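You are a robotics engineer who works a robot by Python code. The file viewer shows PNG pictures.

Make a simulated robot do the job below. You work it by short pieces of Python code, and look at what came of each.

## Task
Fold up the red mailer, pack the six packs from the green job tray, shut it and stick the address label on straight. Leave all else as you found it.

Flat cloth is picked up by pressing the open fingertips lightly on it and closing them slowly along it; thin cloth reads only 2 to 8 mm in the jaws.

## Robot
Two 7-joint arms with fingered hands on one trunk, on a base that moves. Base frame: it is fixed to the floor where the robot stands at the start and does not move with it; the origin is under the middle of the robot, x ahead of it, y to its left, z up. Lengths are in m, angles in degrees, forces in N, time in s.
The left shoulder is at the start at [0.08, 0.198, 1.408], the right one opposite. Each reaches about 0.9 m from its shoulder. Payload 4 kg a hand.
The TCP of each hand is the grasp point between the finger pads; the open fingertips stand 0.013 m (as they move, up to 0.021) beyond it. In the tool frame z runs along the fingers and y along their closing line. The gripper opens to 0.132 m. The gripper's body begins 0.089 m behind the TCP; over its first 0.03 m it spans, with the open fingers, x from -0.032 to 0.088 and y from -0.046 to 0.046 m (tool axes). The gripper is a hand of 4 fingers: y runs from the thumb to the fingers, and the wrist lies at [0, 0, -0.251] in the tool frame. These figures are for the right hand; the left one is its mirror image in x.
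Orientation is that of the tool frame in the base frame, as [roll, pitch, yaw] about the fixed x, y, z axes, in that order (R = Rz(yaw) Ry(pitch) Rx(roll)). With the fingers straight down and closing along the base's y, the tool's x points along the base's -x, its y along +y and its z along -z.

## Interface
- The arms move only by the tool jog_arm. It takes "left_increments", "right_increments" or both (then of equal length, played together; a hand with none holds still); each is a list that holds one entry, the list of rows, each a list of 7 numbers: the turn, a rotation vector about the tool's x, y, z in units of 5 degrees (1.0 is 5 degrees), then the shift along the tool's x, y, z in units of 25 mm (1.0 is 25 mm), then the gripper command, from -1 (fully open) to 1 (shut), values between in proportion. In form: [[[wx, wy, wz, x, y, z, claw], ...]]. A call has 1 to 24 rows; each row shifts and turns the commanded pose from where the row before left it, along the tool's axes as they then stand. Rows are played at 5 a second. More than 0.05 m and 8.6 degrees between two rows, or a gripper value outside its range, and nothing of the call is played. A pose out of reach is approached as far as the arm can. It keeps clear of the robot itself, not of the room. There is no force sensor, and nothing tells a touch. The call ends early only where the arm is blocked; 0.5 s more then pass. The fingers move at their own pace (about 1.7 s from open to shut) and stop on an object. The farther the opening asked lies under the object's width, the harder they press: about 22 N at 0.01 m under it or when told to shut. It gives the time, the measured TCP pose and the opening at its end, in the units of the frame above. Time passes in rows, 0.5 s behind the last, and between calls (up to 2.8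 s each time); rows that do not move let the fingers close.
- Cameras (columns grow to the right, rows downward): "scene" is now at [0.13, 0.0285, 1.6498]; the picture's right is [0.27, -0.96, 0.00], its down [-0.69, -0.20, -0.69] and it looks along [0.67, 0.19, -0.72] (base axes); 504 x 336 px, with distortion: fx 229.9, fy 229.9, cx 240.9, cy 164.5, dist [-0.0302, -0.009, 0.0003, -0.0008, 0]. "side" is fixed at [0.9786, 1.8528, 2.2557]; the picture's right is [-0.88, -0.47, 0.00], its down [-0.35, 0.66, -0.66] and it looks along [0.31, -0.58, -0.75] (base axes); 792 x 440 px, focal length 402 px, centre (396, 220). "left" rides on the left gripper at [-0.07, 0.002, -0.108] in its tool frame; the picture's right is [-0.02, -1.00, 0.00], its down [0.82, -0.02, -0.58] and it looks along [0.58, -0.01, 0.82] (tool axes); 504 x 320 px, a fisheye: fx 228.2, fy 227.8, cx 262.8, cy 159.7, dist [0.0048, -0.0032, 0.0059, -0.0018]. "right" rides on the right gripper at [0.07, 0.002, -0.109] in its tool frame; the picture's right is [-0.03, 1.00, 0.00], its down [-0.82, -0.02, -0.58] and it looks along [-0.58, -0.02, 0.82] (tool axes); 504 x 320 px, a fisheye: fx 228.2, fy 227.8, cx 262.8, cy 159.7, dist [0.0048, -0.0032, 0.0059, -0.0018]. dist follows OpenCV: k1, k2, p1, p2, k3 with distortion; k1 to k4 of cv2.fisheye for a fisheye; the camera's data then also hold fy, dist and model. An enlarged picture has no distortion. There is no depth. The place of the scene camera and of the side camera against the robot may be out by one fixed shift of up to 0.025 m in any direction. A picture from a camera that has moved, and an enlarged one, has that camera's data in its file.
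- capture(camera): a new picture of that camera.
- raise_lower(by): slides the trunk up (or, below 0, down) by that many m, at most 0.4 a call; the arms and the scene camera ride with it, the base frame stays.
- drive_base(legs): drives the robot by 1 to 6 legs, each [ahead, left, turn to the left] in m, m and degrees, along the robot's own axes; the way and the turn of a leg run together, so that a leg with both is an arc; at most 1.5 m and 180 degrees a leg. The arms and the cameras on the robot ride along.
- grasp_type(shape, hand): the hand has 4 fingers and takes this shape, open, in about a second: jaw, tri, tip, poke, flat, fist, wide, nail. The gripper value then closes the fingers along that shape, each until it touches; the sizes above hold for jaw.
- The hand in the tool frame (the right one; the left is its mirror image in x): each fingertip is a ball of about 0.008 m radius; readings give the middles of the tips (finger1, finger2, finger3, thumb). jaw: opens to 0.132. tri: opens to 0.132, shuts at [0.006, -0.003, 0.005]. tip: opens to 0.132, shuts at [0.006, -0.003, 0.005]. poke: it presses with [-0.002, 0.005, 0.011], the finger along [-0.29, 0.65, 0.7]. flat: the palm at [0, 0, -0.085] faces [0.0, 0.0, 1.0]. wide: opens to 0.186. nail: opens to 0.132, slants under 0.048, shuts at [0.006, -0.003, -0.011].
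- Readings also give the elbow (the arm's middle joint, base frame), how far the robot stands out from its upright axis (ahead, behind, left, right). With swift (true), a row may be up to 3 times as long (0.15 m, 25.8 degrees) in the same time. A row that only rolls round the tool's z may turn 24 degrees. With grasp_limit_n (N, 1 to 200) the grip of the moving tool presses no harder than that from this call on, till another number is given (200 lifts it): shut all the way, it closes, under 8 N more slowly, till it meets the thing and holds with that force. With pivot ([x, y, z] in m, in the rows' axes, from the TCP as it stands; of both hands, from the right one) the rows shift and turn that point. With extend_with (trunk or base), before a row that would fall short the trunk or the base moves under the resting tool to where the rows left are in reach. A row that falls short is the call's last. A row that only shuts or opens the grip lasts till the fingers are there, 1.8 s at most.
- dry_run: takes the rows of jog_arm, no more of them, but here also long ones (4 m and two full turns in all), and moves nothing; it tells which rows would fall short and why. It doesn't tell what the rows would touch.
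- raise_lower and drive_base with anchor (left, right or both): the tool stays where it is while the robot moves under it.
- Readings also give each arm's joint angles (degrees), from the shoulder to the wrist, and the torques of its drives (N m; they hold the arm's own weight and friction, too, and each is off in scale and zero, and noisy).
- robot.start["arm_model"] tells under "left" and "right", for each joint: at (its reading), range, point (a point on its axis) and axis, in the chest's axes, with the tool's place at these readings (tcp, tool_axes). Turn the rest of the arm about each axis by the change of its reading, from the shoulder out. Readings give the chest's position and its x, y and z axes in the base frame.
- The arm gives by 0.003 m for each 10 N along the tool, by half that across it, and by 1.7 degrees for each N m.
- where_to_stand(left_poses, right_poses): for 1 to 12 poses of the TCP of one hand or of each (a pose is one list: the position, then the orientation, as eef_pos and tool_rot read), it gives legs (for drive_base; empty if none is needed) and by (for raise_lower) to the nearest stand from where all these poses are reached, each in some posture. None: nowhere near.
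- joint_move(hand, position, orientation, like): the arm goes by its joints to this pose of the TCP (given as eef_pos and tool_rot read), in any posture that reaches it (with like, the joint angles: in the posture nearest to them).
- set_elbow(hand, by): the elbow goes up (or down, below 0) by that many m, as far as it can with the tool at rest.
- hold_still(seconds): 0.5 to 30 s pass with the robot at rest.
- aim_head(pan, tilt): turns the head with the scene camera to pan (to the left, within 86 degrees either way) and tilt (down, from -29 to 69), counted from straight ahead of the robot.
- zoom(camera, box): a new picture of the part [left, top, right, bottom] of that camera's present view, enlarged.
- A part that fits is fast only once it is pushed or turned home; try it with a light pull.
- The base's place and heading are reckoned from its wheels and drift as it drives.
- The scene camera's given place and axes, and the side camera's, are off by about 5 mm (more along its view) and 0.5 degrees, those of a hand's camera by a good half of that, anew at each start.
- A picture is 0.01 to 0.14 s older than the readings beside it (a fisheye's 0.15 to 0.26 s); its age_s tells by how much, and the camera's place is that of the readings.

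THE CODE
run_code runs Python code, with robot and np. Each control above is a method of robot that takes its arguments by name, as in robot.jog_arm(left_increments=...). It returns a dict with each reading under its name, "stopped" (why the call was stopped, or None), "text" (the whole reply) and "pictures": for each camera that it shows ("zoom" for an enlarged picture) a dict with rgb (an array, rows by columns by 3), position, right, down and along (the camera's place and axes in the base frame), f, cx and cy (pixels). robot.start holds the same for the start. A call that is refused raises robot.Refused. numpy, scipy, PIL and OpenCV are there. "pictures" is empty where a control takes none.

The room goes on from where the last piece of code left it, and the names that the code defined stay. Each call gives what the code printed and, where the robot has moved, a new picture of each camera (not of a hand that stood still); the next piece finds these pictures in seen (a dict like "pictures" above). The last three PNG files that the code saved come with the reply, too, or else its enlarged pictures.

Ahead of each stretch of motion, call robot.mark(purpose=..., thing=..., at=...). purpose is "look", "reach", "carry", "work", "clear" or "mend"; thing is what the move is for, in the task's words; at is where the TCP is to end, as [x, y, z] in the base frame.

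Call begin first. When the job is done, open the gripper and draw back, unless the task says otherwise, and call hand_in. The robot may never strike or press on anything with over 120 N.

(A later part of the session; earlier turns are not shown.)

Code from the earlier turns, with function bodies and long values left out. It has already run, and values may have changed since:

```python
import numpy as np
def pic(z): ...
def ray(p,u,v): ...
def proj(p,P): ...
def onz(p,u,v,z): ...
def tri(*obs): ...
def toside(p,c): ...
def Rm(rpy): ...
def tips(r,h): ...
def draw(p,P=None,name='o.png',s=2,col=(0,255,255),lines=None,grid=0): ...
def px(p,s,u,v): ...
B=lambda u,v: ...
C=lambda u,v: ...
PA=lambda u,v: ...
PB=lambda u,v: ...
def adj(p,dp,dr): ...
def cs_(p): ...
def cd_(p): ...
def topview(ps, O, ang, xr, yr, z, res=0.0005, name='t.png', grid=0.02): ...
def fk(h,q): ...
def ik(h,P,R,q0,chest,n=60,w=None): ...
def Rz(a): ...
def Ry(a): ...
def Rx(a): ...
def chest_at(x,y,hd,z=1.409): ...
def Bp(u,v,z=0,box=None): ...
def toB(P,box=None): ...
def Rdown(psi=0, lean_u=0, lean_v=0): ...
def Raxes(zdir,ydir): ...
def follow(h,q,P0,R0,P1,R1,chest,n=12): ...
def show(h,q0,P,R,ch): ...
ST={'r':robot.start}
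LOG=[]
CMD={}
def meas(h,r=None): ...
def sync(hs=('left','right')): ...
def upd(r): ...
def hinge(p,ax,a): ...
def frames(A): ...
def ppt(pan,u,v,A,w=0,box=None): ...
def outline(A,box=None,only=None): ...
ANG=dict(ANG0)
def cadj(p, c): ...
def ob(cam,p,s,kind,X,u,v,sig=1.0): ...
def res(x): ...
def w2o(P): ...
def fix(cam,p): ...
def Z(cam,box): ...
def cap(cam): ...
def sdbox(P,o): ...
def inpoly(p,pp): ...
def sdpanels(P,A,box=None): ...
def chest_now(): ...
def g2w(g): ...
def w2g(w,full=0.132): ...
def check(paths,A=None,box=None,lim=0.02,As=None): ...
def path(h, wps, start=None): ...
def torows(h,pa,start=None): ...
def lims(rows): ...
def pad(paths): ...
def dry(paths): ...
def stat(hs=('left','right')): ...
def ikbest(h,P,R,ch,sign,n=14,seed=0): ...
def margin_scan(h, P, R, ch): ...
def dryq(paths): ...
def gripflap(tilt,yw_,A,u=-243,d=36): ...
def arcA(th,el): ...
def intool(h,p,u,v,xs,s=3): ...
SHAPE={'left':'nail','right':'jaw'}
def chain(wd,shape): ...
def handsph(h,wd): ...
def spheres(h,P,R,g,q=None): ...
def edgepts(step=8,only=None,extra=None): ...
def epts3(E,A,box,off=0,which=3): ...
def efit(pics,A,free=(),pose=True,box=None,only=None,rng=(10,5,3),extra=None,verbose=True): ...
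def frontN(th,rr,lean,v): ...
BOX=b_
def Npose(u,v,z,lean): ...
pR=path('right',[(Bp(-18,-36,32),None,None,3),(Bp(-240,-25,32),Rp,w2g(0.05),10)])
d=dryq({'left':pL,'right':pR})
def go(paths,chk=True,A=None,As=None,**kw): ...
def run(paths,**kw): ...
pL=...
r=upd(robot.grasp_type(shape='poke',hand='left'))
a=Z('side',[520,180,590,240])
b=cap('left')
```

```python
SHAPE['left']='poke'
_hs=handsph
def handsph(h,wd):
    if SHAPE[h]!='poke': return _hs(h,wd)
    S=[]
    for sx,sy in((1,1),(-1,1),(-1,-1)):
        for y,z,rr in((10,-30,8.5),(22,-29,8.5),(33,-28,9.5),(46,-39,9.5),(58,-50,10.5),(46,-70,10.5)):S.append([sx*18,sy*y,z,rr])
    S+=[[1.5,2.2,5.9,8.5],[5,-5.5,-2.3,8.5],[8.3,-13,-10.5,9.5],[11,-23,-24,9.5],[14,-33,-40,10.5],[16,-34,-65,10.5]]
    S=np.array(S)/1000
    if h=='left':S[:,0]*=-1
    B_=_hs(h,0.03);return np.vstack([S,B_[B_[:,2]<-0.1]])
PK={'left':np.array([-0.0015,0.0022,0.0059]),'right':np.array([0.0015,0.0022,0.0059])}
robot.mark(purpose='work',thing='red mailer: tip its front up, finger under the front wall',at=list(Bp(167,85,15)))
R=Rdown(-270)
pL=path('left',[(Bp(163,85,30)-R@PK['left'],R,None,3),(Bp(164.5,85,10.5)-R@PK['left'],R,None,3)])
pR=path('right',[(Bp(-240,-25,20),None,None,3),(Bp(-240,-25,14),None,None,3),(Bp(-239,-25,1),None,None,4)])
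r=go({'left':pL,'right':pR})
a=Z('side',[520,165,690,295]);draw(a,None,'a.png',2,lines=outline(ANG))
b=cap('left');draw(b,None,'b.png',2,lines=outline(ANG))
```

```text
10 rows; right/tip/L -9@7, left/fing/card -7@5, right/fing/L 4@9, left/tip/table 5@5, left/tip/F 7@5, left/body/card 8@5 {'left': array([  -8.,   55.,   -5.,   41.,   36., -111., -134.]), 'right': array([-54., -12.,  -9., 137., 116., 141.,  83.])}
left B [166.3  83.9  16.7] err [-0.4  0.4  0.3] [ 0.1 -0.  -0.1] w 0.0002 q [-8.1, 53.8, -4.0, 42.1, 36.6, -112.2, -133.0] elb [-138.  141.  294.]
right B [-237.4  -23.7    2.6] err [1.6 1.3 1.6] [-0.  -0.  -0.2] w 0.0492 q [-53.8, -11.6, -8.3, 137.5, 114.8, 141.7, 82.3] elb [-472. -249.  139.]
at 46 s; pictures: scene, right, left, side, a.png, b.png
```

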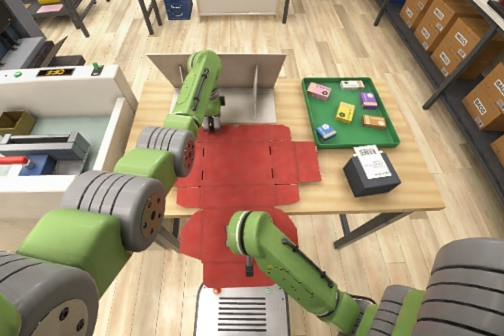

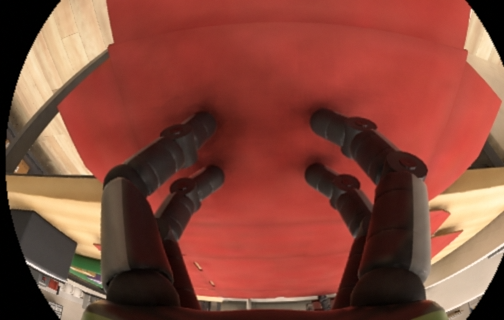

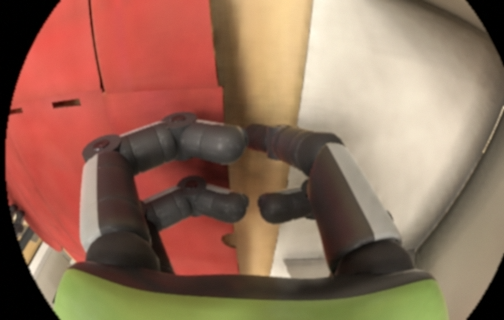

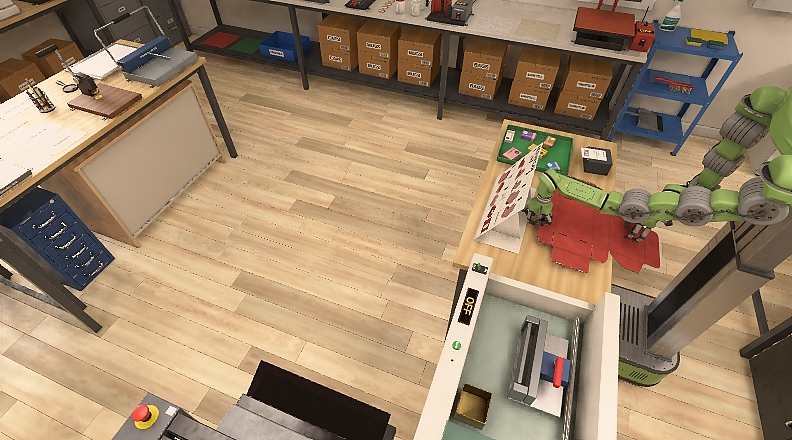

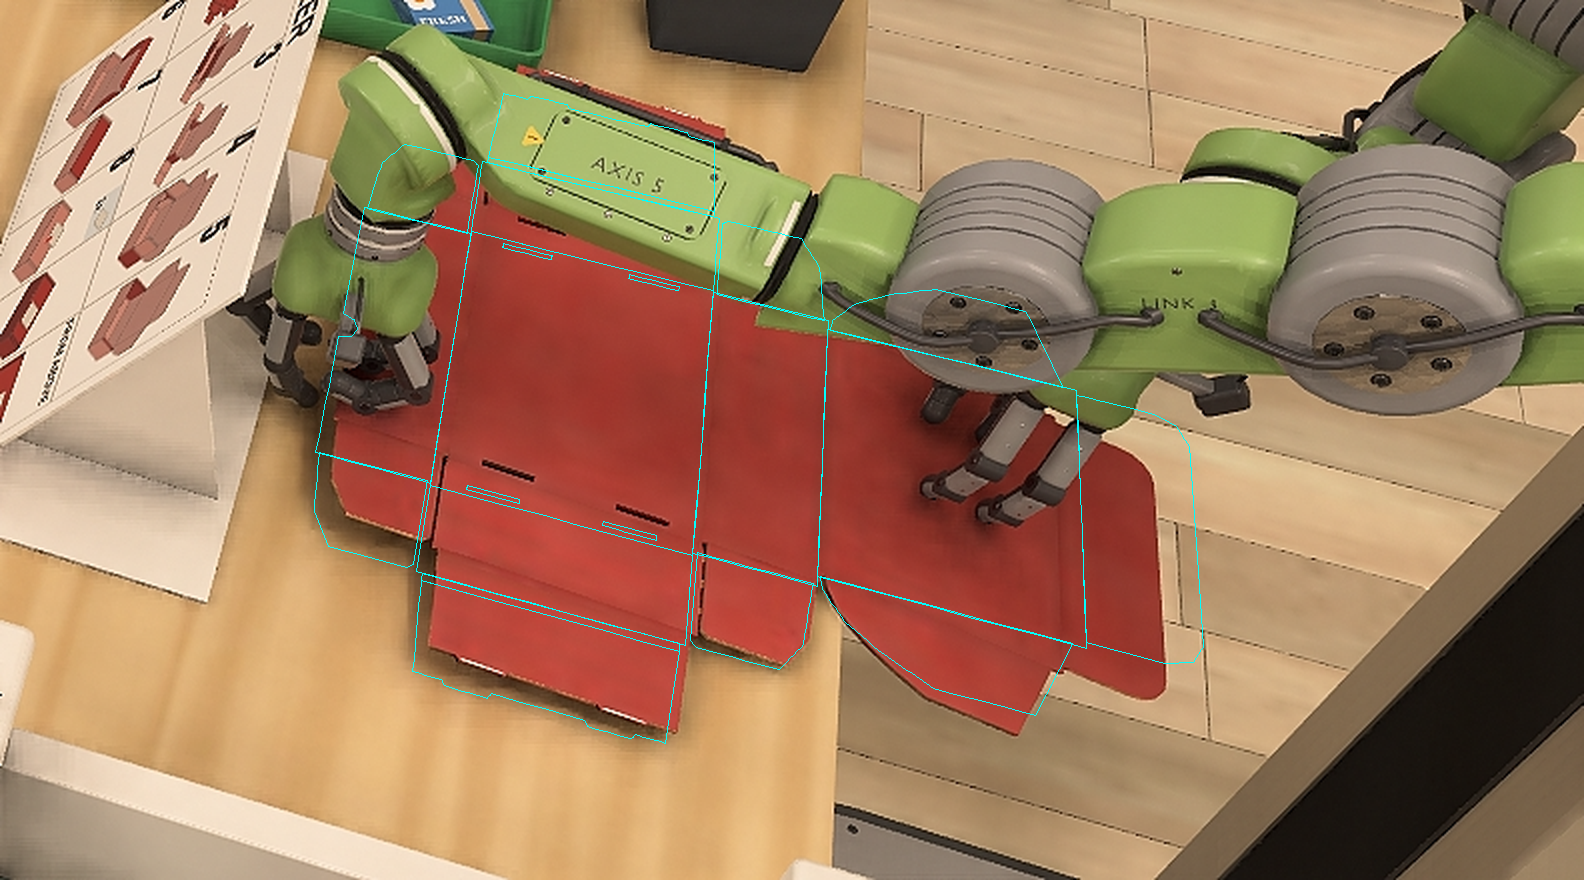

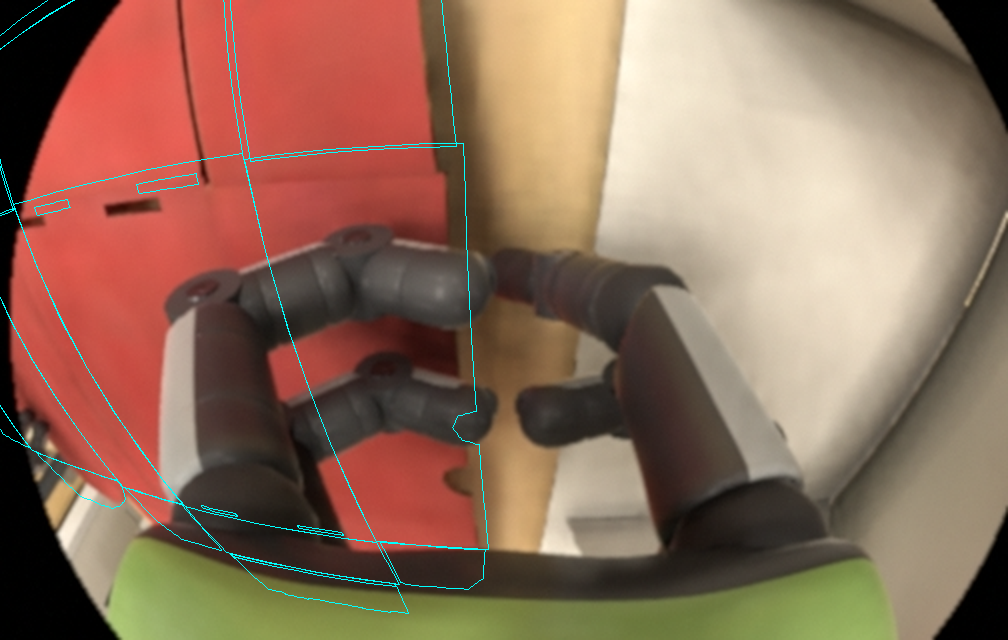

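```python
r=ST['r'];print(r['left_fingertips'])
def T2(*obs):
    X,e=tri(*[px(p,s,u,v) for p,s,u,v in obs]);return np.round(toB(X),1),np.round(np.array(e)*1000,1)
print(T2((a,2,336,418),(b,2,443,175)),T2((a,2,445,457),(b,2,206,181)))
a2=Z('side',[522,208,562,236]);draw(a2,tips(r,'left'),'a.png',2)
```

```text
[[-0.0185, 0.0117, -0.0325], [0.0177, 0.011, -0.0325], [0.0176, -0.0105, -0.0325], [-0.0002, 0.0004, 0.0051]]
(array([150.9, 120.1,  37.2]), array([1.9, 1.9])) (array([ 79.6, 117.9,  23.9]), array([2.1, 2.1]))
at 46 s; pictures: a.png
```

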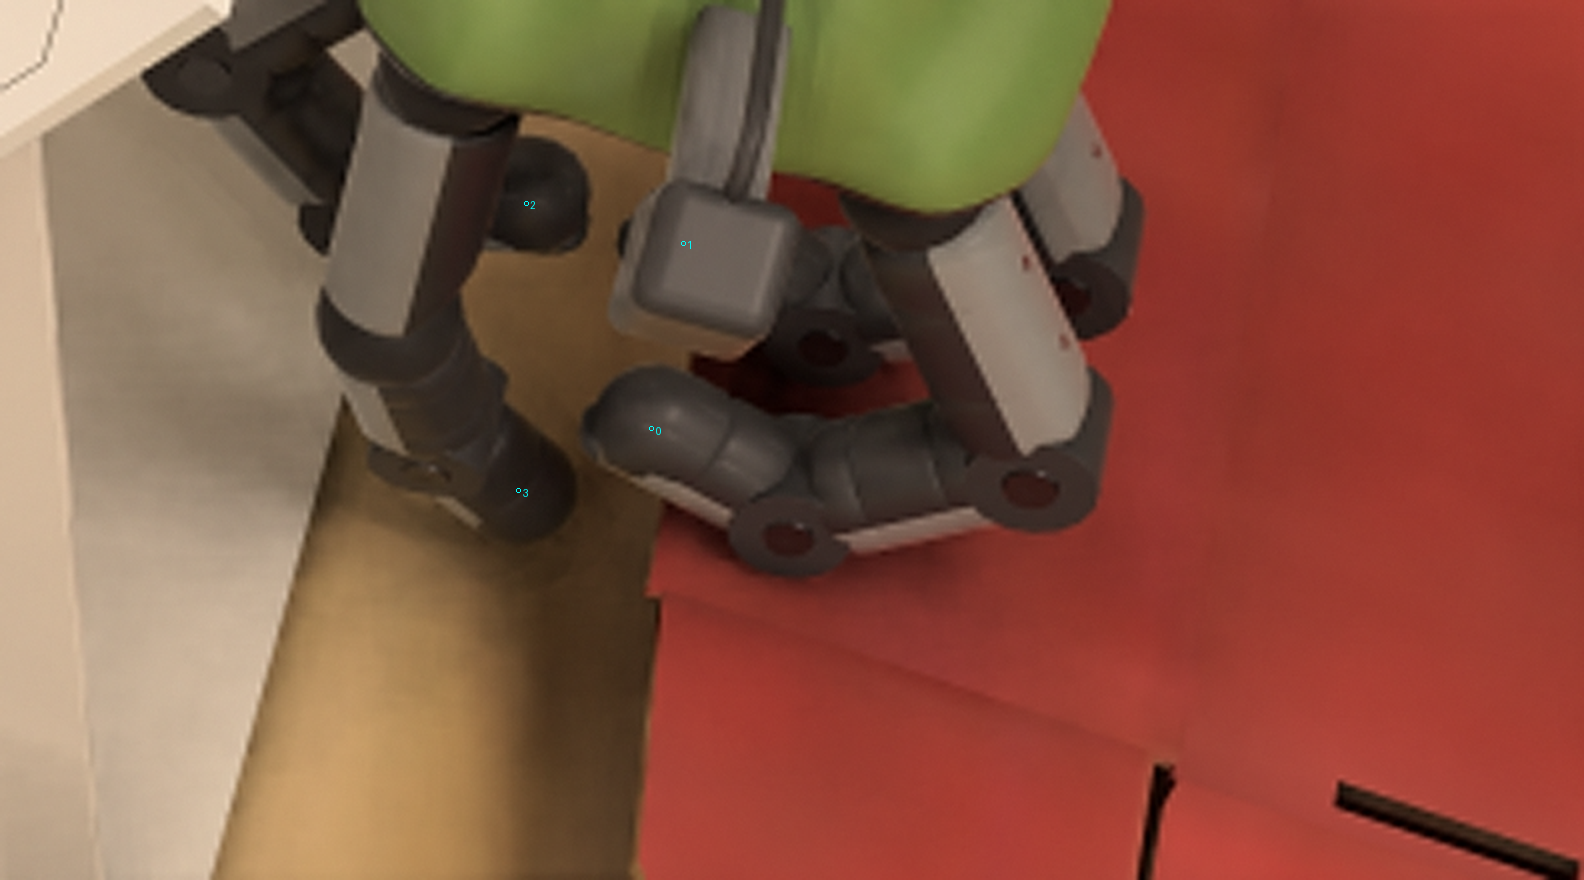

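```python
PK={'left':np.array([0,0.0004,0.0051]),'right':np.array([0,0.0004,0.0051])}
def pk(u,v,z,R,h='left'): return Bp(u,v,z)-R@PK[h],R
robot.mark(purpose='work',thing='red mailer: finger under the front wall, hold the base',at=list(Bp(141,85,15)))
pL=path('left',[pk(141,85,11,Rdown(-270,5))+(None,5)])
pR=[tuple(CMD['right'])]*5+path('right',[(Bp(-232,-26,30),None,None,4),(Bp(-120,-34,48),Rdown(0,-5),w2g(0.1),4),(Bp(-15,-38,38),Rdown(0),w2g(0.125),4),(Bp(-13,-38,20),None,None,3),(Bp(-13,-38,4),None,None,4)])
r=go({'left':pL,'right':pR},chk=False);print(r['left_fingertips'],r['left_joint torques'])
ps=[Z('side',[520,165,690,295]),Z('scene',[150,110,330,320]),cap('right'),cap('left')];A_,b_=efit(ps,dict(ANG,F=20),free=('F','B','L'))
a=Z('side',[518,195,590,245]);draw(a,None,'a.png',2,lines=outline(A_,b_))
```

```text
left B [139.7  85.7  13.5] err [-2.2  0.7 -2.5] [ 0.   0.2 -0.1] w 0.0002 q [-8.0, 56.8, -12.1, 47.4, 41.8, -120.0, -128.8] elb [-141.  137.  292.]
right B [ -9.8 -35.9  11.4] err [3.2 2.1 7.4] [ 0.2 -0.1 -0.1] w 0.124 q [-23.9, 9.5, 26.5, 73.7, 125.5, 141.0, 56.8] elb [-291. -147.  195.]
[[-0.0185, 0.0117, -0.0325], [0.0177, 0.011, -0.0325], [0.0176, -0.0105, -0.0325], [-0.0002, -0.0021, 0.0063]] [-1.19, 26.85, 12.25, 10.45, 0.0, -0.54, -0.23]
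pose [-5.38  0.29  0.55] {'F': 16.5, 'B': -0.4, 'L': -0.8} n [114, 131, 48, 22] med 0.46
at 51 s; pictures: scene, right, left, side, a.png
```

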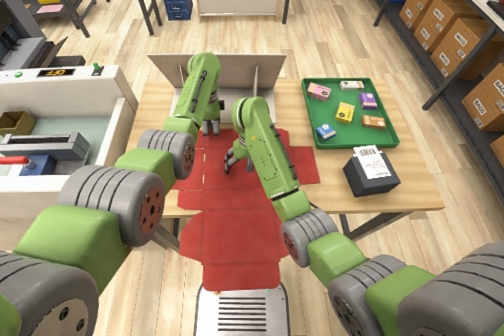

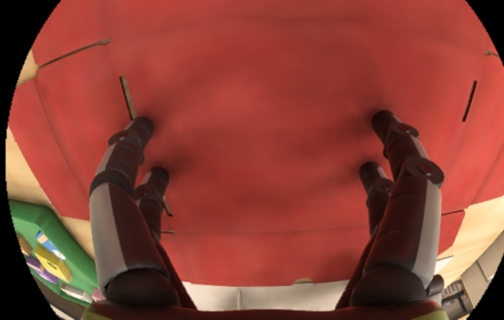

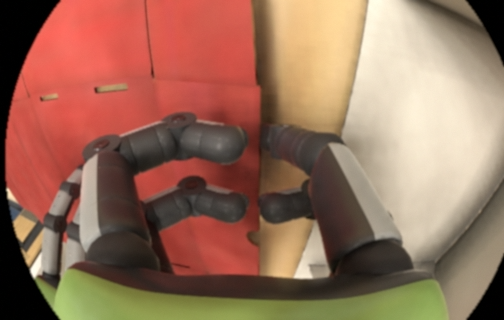

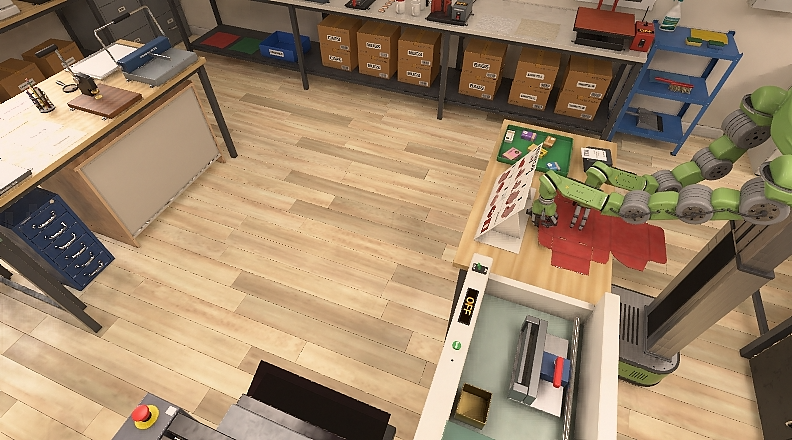

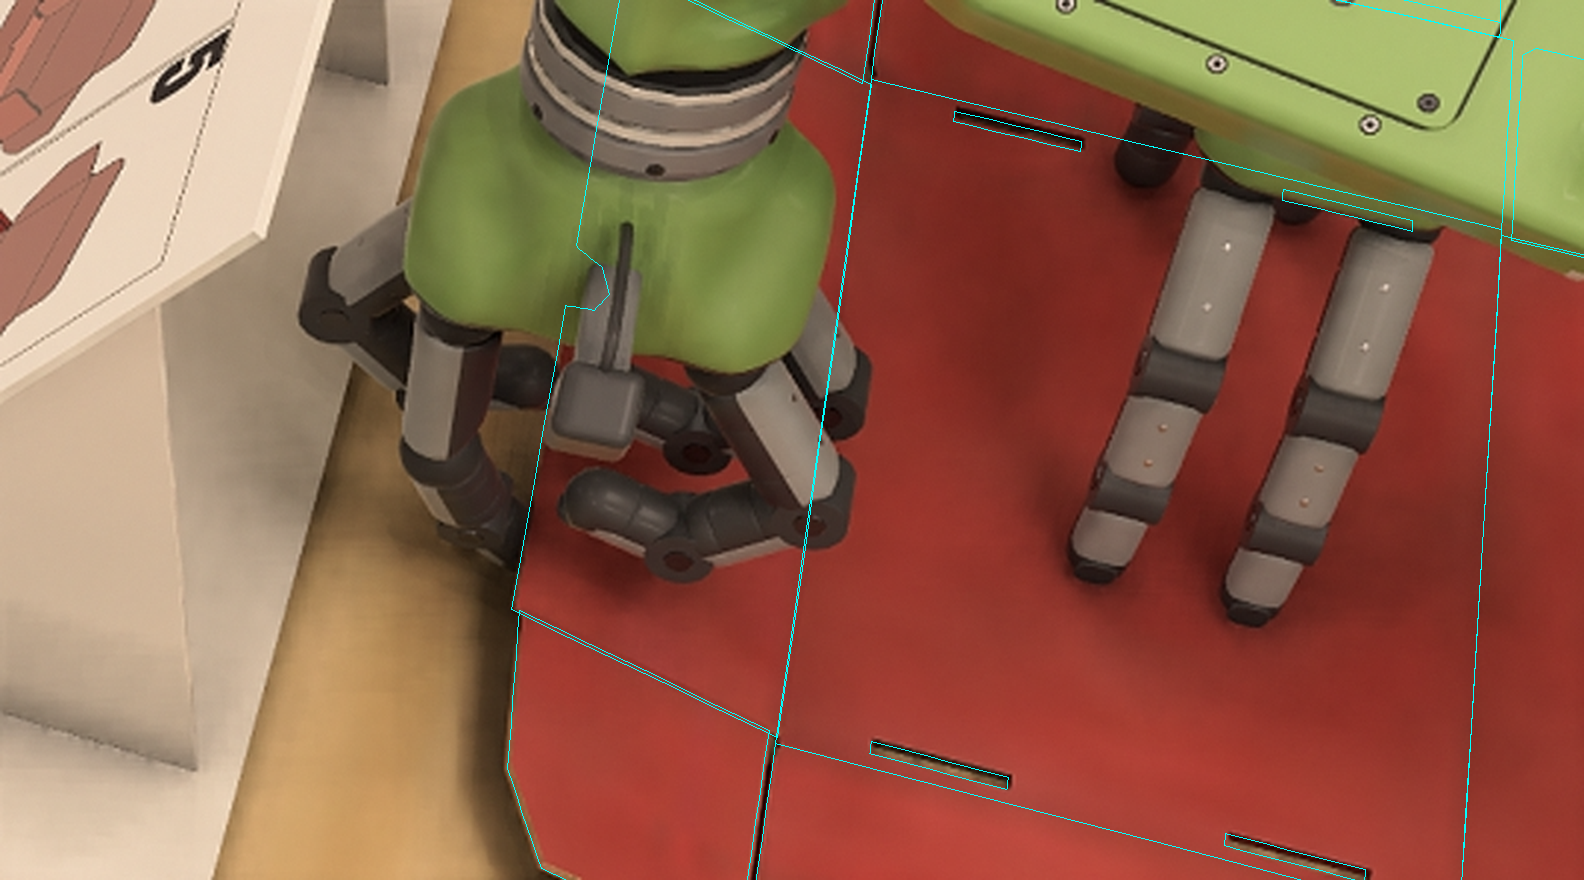

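```python
BOX=b_;ANG['F']=16.5
P,R,g=CMD['left'];n0=toB(P+R@PK['left']);print(n0)
def fpk(th,rr,lean,v=84):
    ph=np.radians(th)-np.arcsin(9/rr);return pk(80+rr*np.cos(ph),v,-1+rr*np.sin(ph),Rdown(-270,lean))
ths=[22,28,35,43,52,62,72,82,92,101,107,110,110]
pL=[fpk(th,np.interp(th,[18,25,40,60,75],[67.5,66.5,65,62,60]),np.interp(th,[18,25,40,60,75],[5,6,9,13,15]))+(g,) for th in ths]
pL+=[fpk(th,60,15)+(g,) for th in(104,94,82,72,68)]
print([round(toB(P-0.251*R[:,2])[0]) for P,R,_ in pL])
robot.mark(purpose='work',thing='red mailer: fold the front wall up',at=list(pL[12][0]))
r=go({'left':pL},As=[dict(ANG,F=t) for t in ths+[104,94,85,85,85]]);print(r['left_fingertips'],r['left_joint torques'])
ps=[Z('side',[520,165,690,295]),Z('scene',[150,110,330,320]),cap('right'),cap('left')];A_,b_=efit(ps,dict(ANG,F=80),free=('F',),rng=(20,10,5,3))
a=Z('side',[518,175,600,245]);draw(a,None,'a.png',2,lines=outline(A_,b_))
```

```text
[147.1787  83.3103  11.    ]
[170, 172, 174, 176, 177, 176, 172, 164, 154, 144, 138, 135, 135, 141, 152, 164, 174, 177]
18 rows; right/tip/base -9@0, right/tip/table -7@0, left/tip/F -4@0, right/tip/Sr 2@0, left/body/card 9@2 {'left': array([  -8.,   54.,   -1.,   42.,   58., -142., -113.])}
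left B [111.4  83.2  56.2] err [-0.9 -0.8  0.8] [-0.  -0.1 -0.2] w 0.0002 q [-7.9, 52.4, 1.3, 41.8, 58.5, -142.3, -113.0] elb [-128.  139.  308.]
[[-0.0185, 0.0117, -0.0325], [0.0177, 0.011, -0.0325], [0.0176, -0.0105, -0.0325], [-0.0003, 0.0003, 0.0045]] [-1.25, 23.15, 11.39, 9.12, 0.02, -0.28, -0.28]
pose [0.33 0.28 0.2 ] {'F': 69.7} n [112, 134, 45, 40] med 0.63
at 56 s; pictures: scene, left, side, a.png
```

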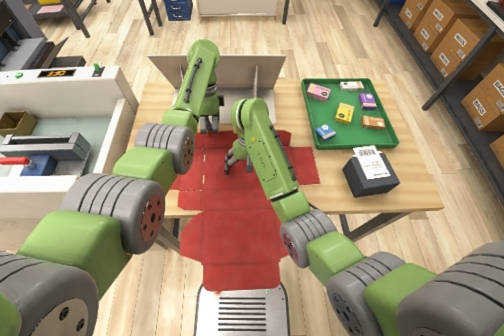

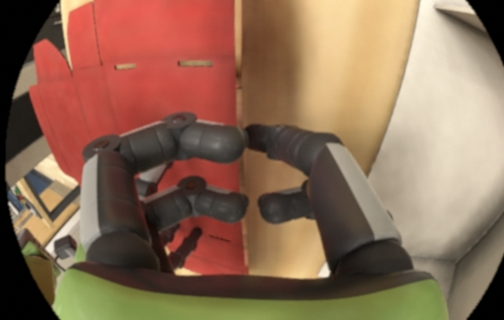

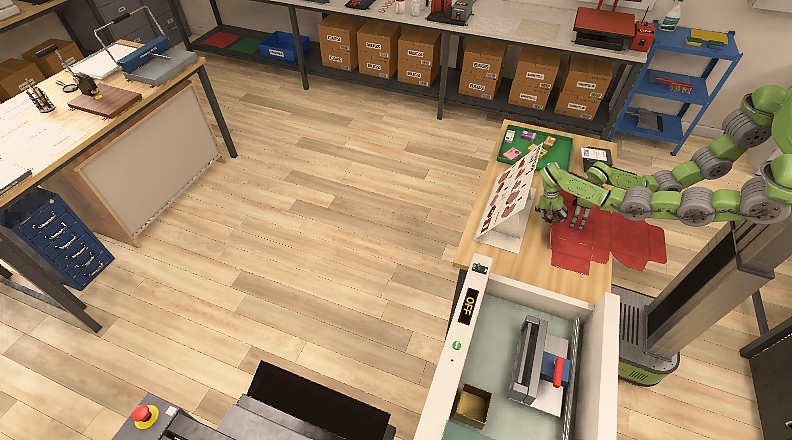

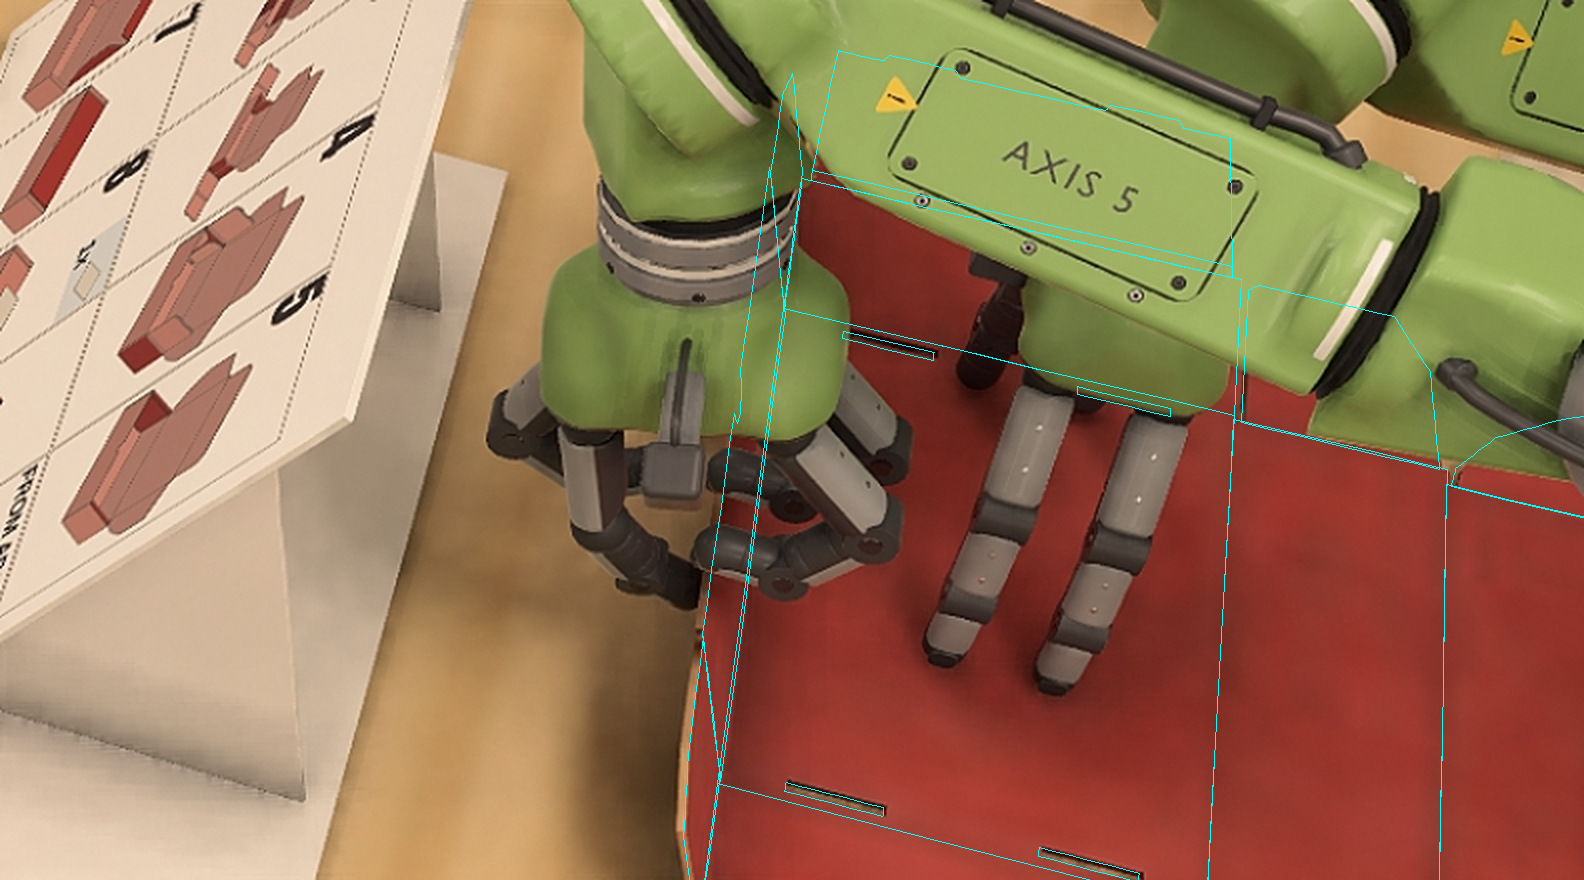

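```python
b=Z('left',[200,20,300,170]);draw(b,None,'b.png',2)
a=Z('side',[540,212,570,242]);draw(a,None,'a.png',2)
for l in LOG[-4:]:print(l['left_joint torques'],l['left_fingertips'][3])
```

```text
[-1.03, 22.77, 11.47, 9.8, -0.03, -0.12, -0.26] [-0.0015, 0.0022, 0.0059]
[-0.97, 24.28, 11.7, 9.94, 0.02, -0.19, -0.23] [-0.0002, 0.0004, 0.0051]
[-1.19, 26.85, 12.25, 10.45, 0.0, -0.54, -0.23] [-0.0002, -0.0021, 0.0063]
[-1.25, 23.15, 11.39, 9.12, 0.02, -0.28, -0.28] [-0.0003, 0.0003, 0.0045]
at 56 s; pictures: b.png, a.png
```

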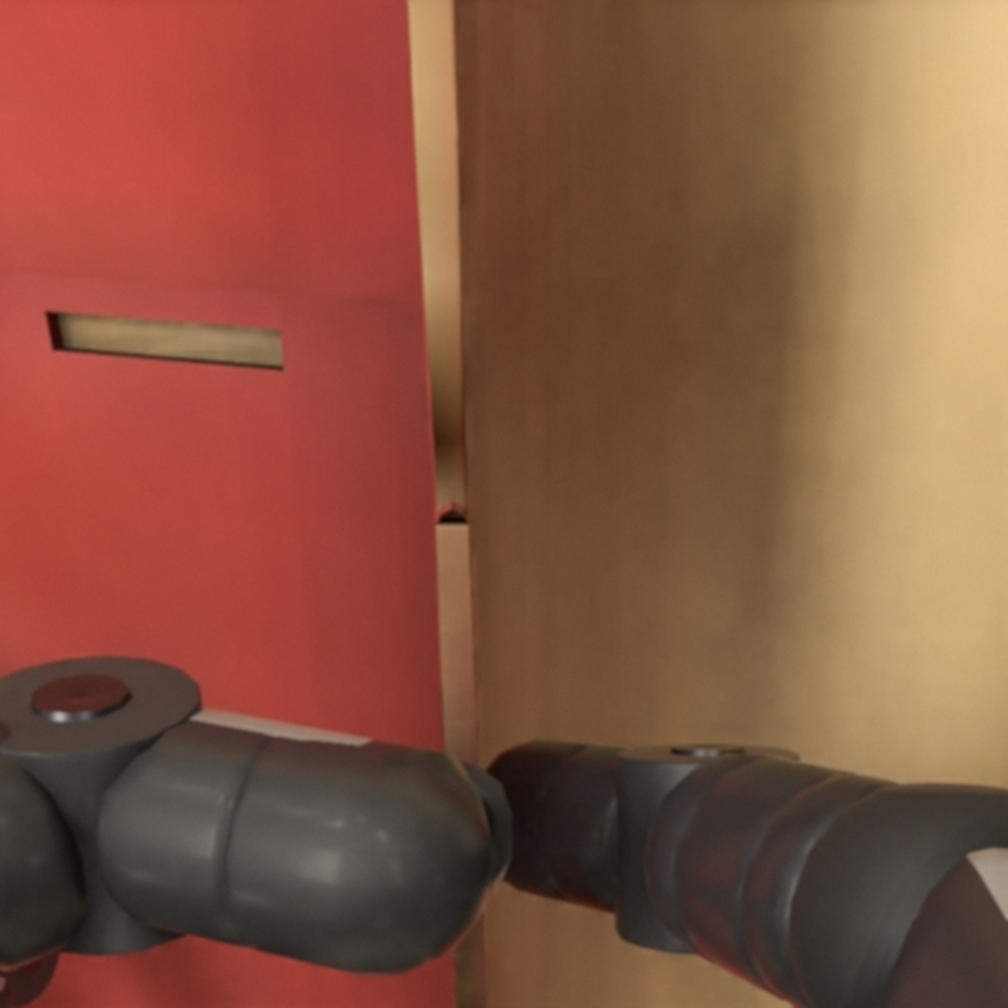

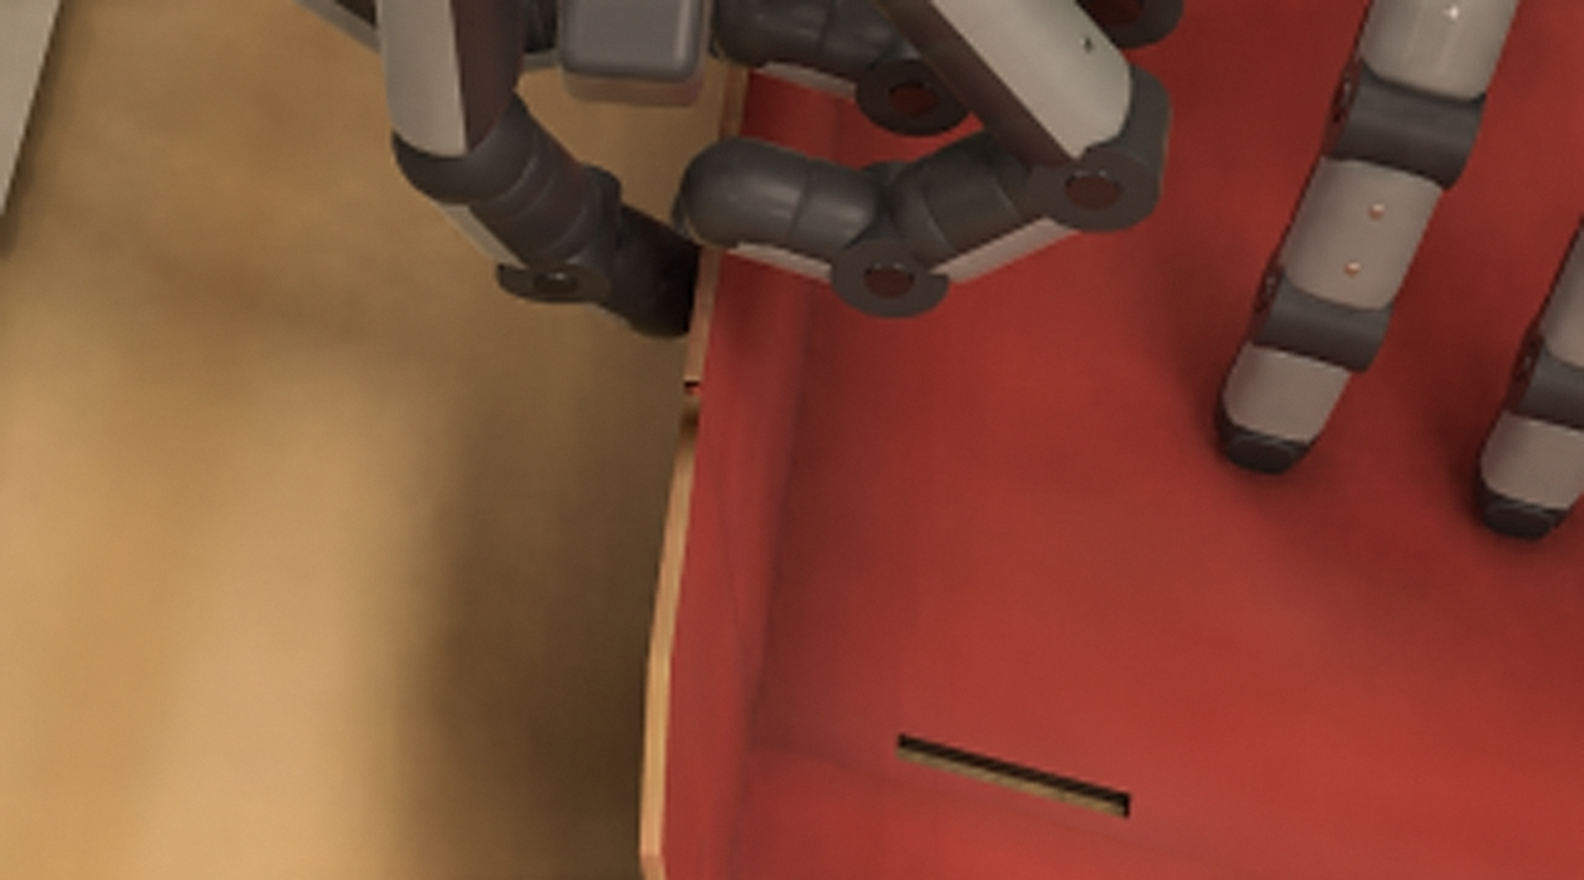

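```python
BOX=b_
ths=[78,92,106,118,127,132]
pL=[fpk(th,60,15)+(g,) for th in ths]
robot.mark(purpose='work',thing='red mailer: crease the front wall past upright',at=list(pL[-1][0]))
r=go({'left':pL},As=[dict(ANG,F=t) for t in ths]);print(r['left_fingertips'],r['left_joint torques'])
ps=[Z('side',[520,165,690,295]),Z('scene',[150,110,330,320]),cap('right'),cap('left')];A_,b_=efit(ps,dict(ANG,F=128),free=('F',),rng=(10,5,3))
a=Z('side',[518,175,600,245]);draw(a,None,'a.png',2,lines=outline(A_,b_))
pL=[fpk(th,rr,15)+(g,) for th,rr in((126,60),(114,60),(100,60),(88,61),(78,63),(72,66))]
r=go({'left':pL},chk=False);print(r['left_fingertips'],r['left_joint torques'])
ps=[Z('side',[520,165,690,295]),Z('scene',[150,110,330,320]),cap('right'),cap('left')];A_,b_=efit(ps,dict(ANG,F=86),free=('F',),rng=(15,10,5,3))
a=Z('side',[518,175,600,245]);draw(a,None,'b.png',2,lines=outline(A_,b_))
```

```text
6 rows; right/tip/base -9@0, right/tip/table -7@0, left/tip/F -2@1, right/tip/Sr 2@0 {'left': array([  -9.,   26.,   30.,   47.,   76., -162.,  -95.])}
left B [48.3 86.3 55.8] err [-0.4  2.3  1.9] [ 0.  -0.4  0.2] w 0.0002 q [-8.8, 24.5, 30.9, 48.9, 78.9, -165.3, -91.1] elb [-190.  146.  260.]
[[-0.0185, 0.0117, -0.0325], [0.0177, 0.011, -0.0325], [0.0176, -0.0105, -0.0325], [-0.0005, 0.0024, 0.0041]] [-1.31, 18.34, 9.86, 7.73, 0.18, -0.42, -0.21]
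pose [-0.18  0.21 -0.01] {'F': 131.1} n [103, 108, 61, 47] med 0.72
left B [112.7  84.6  61.7] err [ 2.2  0.6 -1.5] [-0.   0.   0.1] w 0.0002 q [-7.7, 49.6, 8.5, 37.0, 57.8, -141.3, -113.5] elb [-129.  141.  317.]
[[-0.0185, 0.0117, -0.0325], [0.0177, 0.011, -0.0325], [0.0176, -0.0105, -0.0325], [0.0003, 0.0003, 0.0046]] [-1.23, 23.94, 11.92, 9.23, 0.05, -0.28, -0.24]
pose [ 0.    0.03 -0.05] {'F': 71.1} n [114, 137, 34, 40] med 0.65
at 60 s; pictures: scene, left, side, a.png, b.png
```

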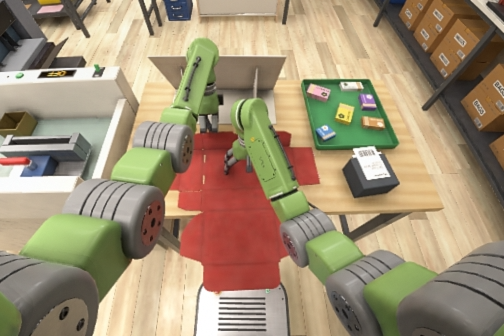

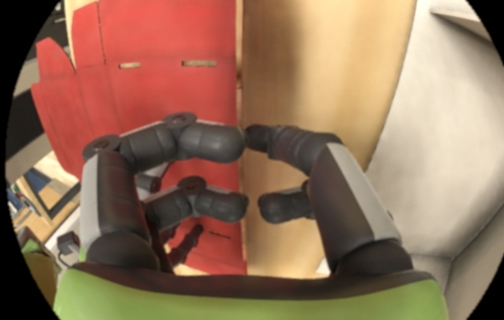

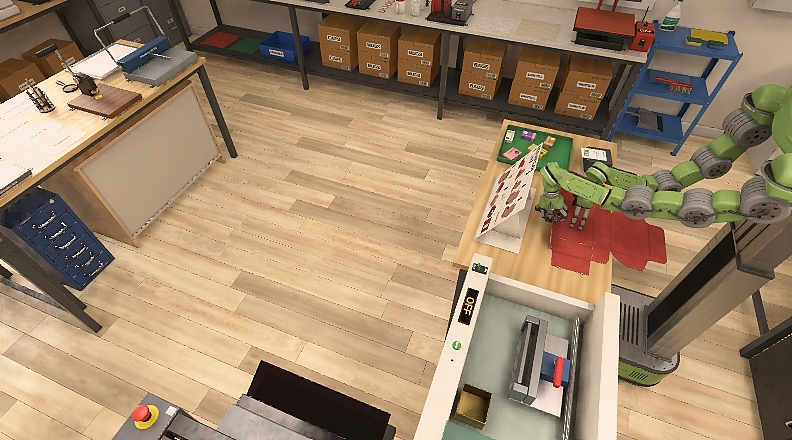

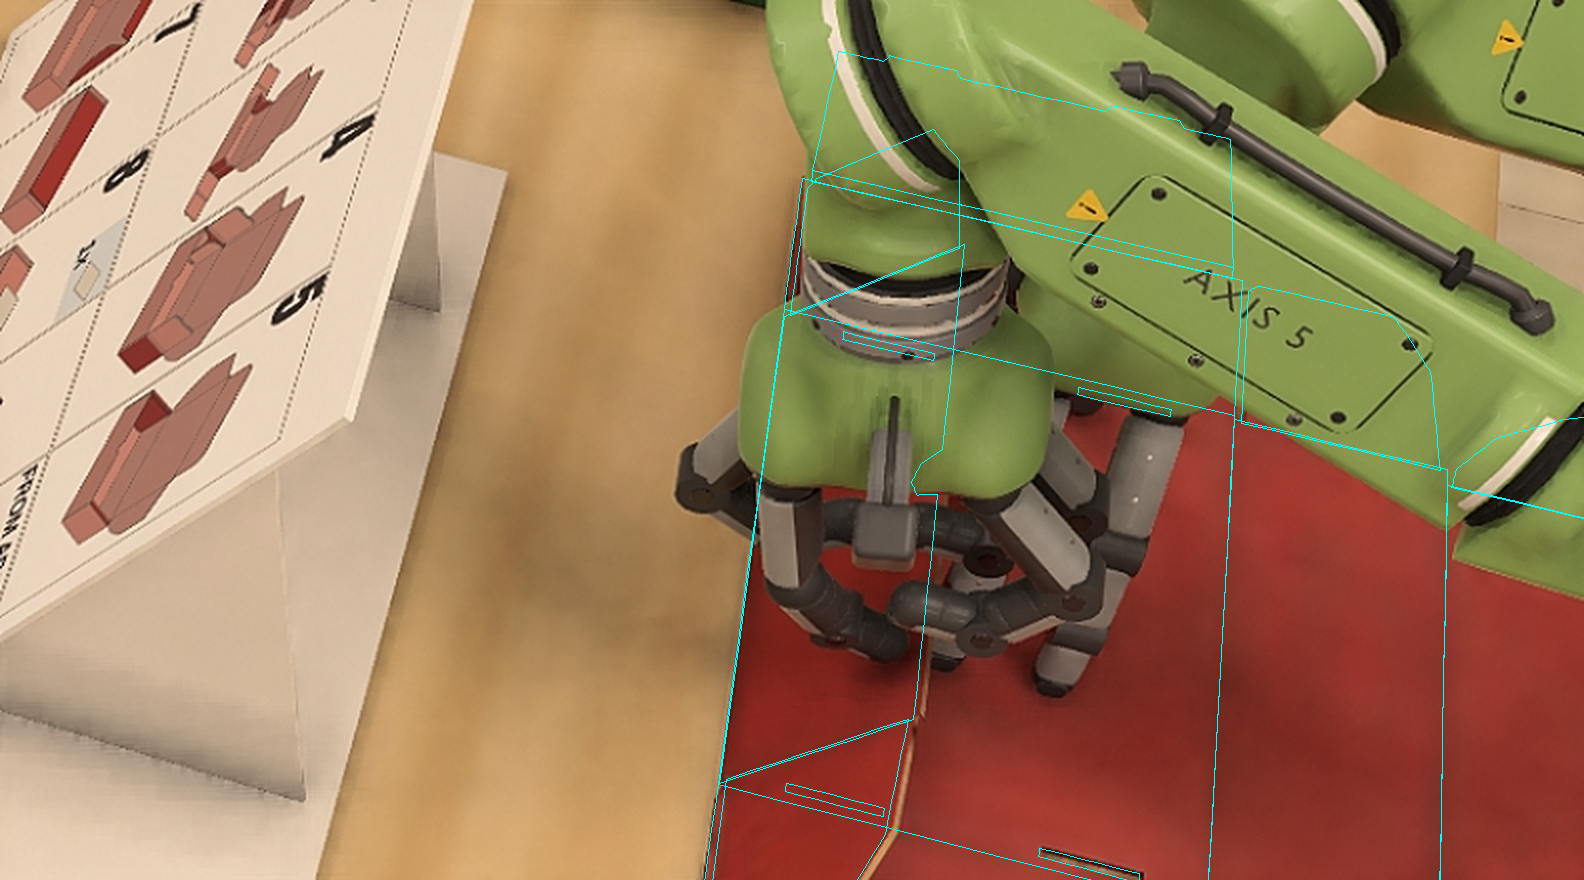

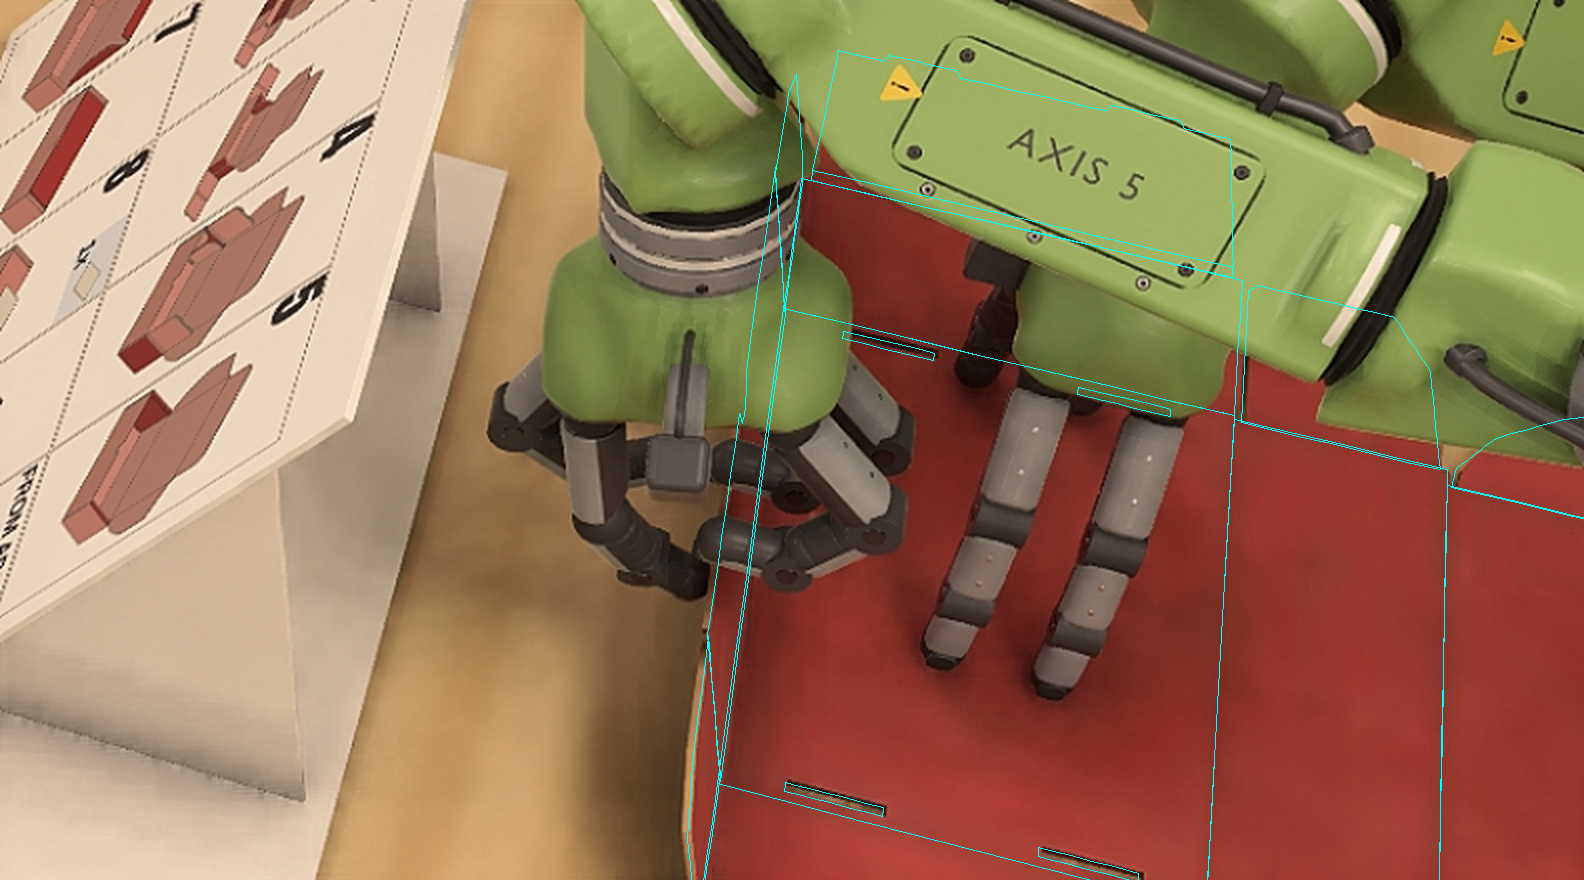

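```python
robot.mark(purpose='look',thing='red mailer: where the front wall rests',at=list(fpk(42,64,9)[0]))
pL=[fpk(th,64,l)+(g,) for th,l in((63,13),(53,11),(45,9.5),(42,9))]
r=go({'left':pL},chk=False);print(r['left_fingertips'],r['left_joint torques'])
ps=[Z('side',[520,165,690,295]),Z('scene',[150,110,330,320]),cap('right'),cap('left')];A_,b_=efit(ps,dict(ANG,F=55),free=('F',),rng=(15,10,5,3))
a=Z('side',[518,175,600,245]);draw(a,None,'b.png',2,lines=outline(A_,b_))
```

```text
left B [134.2  83.1  39.2] err [-0.1 -0.9 -0.5] [-0.   0.1  0.1] w 0.0002 q [-7.8, 51.0, 2.6, 39.9, 47.4, -128.1, -123.0] elb [-128.  140.  306.]
[[-0.0185, 0.0117, -0.0325], [0.0177, 0.011, -0.0325], [0.0176, -0.0105, -0.0325], [0.0003, 0.0003, 0.0046]] [-1.26, 23.59, 11.84, 9.85, 0.01, -0.27, -0.24]
pose [ 0.14  0.12 -0.05] {'F': 61.3} n [106, 134, 30, 18] med 0.70
at 61 s; pictures: scene, left, side, b.png
```

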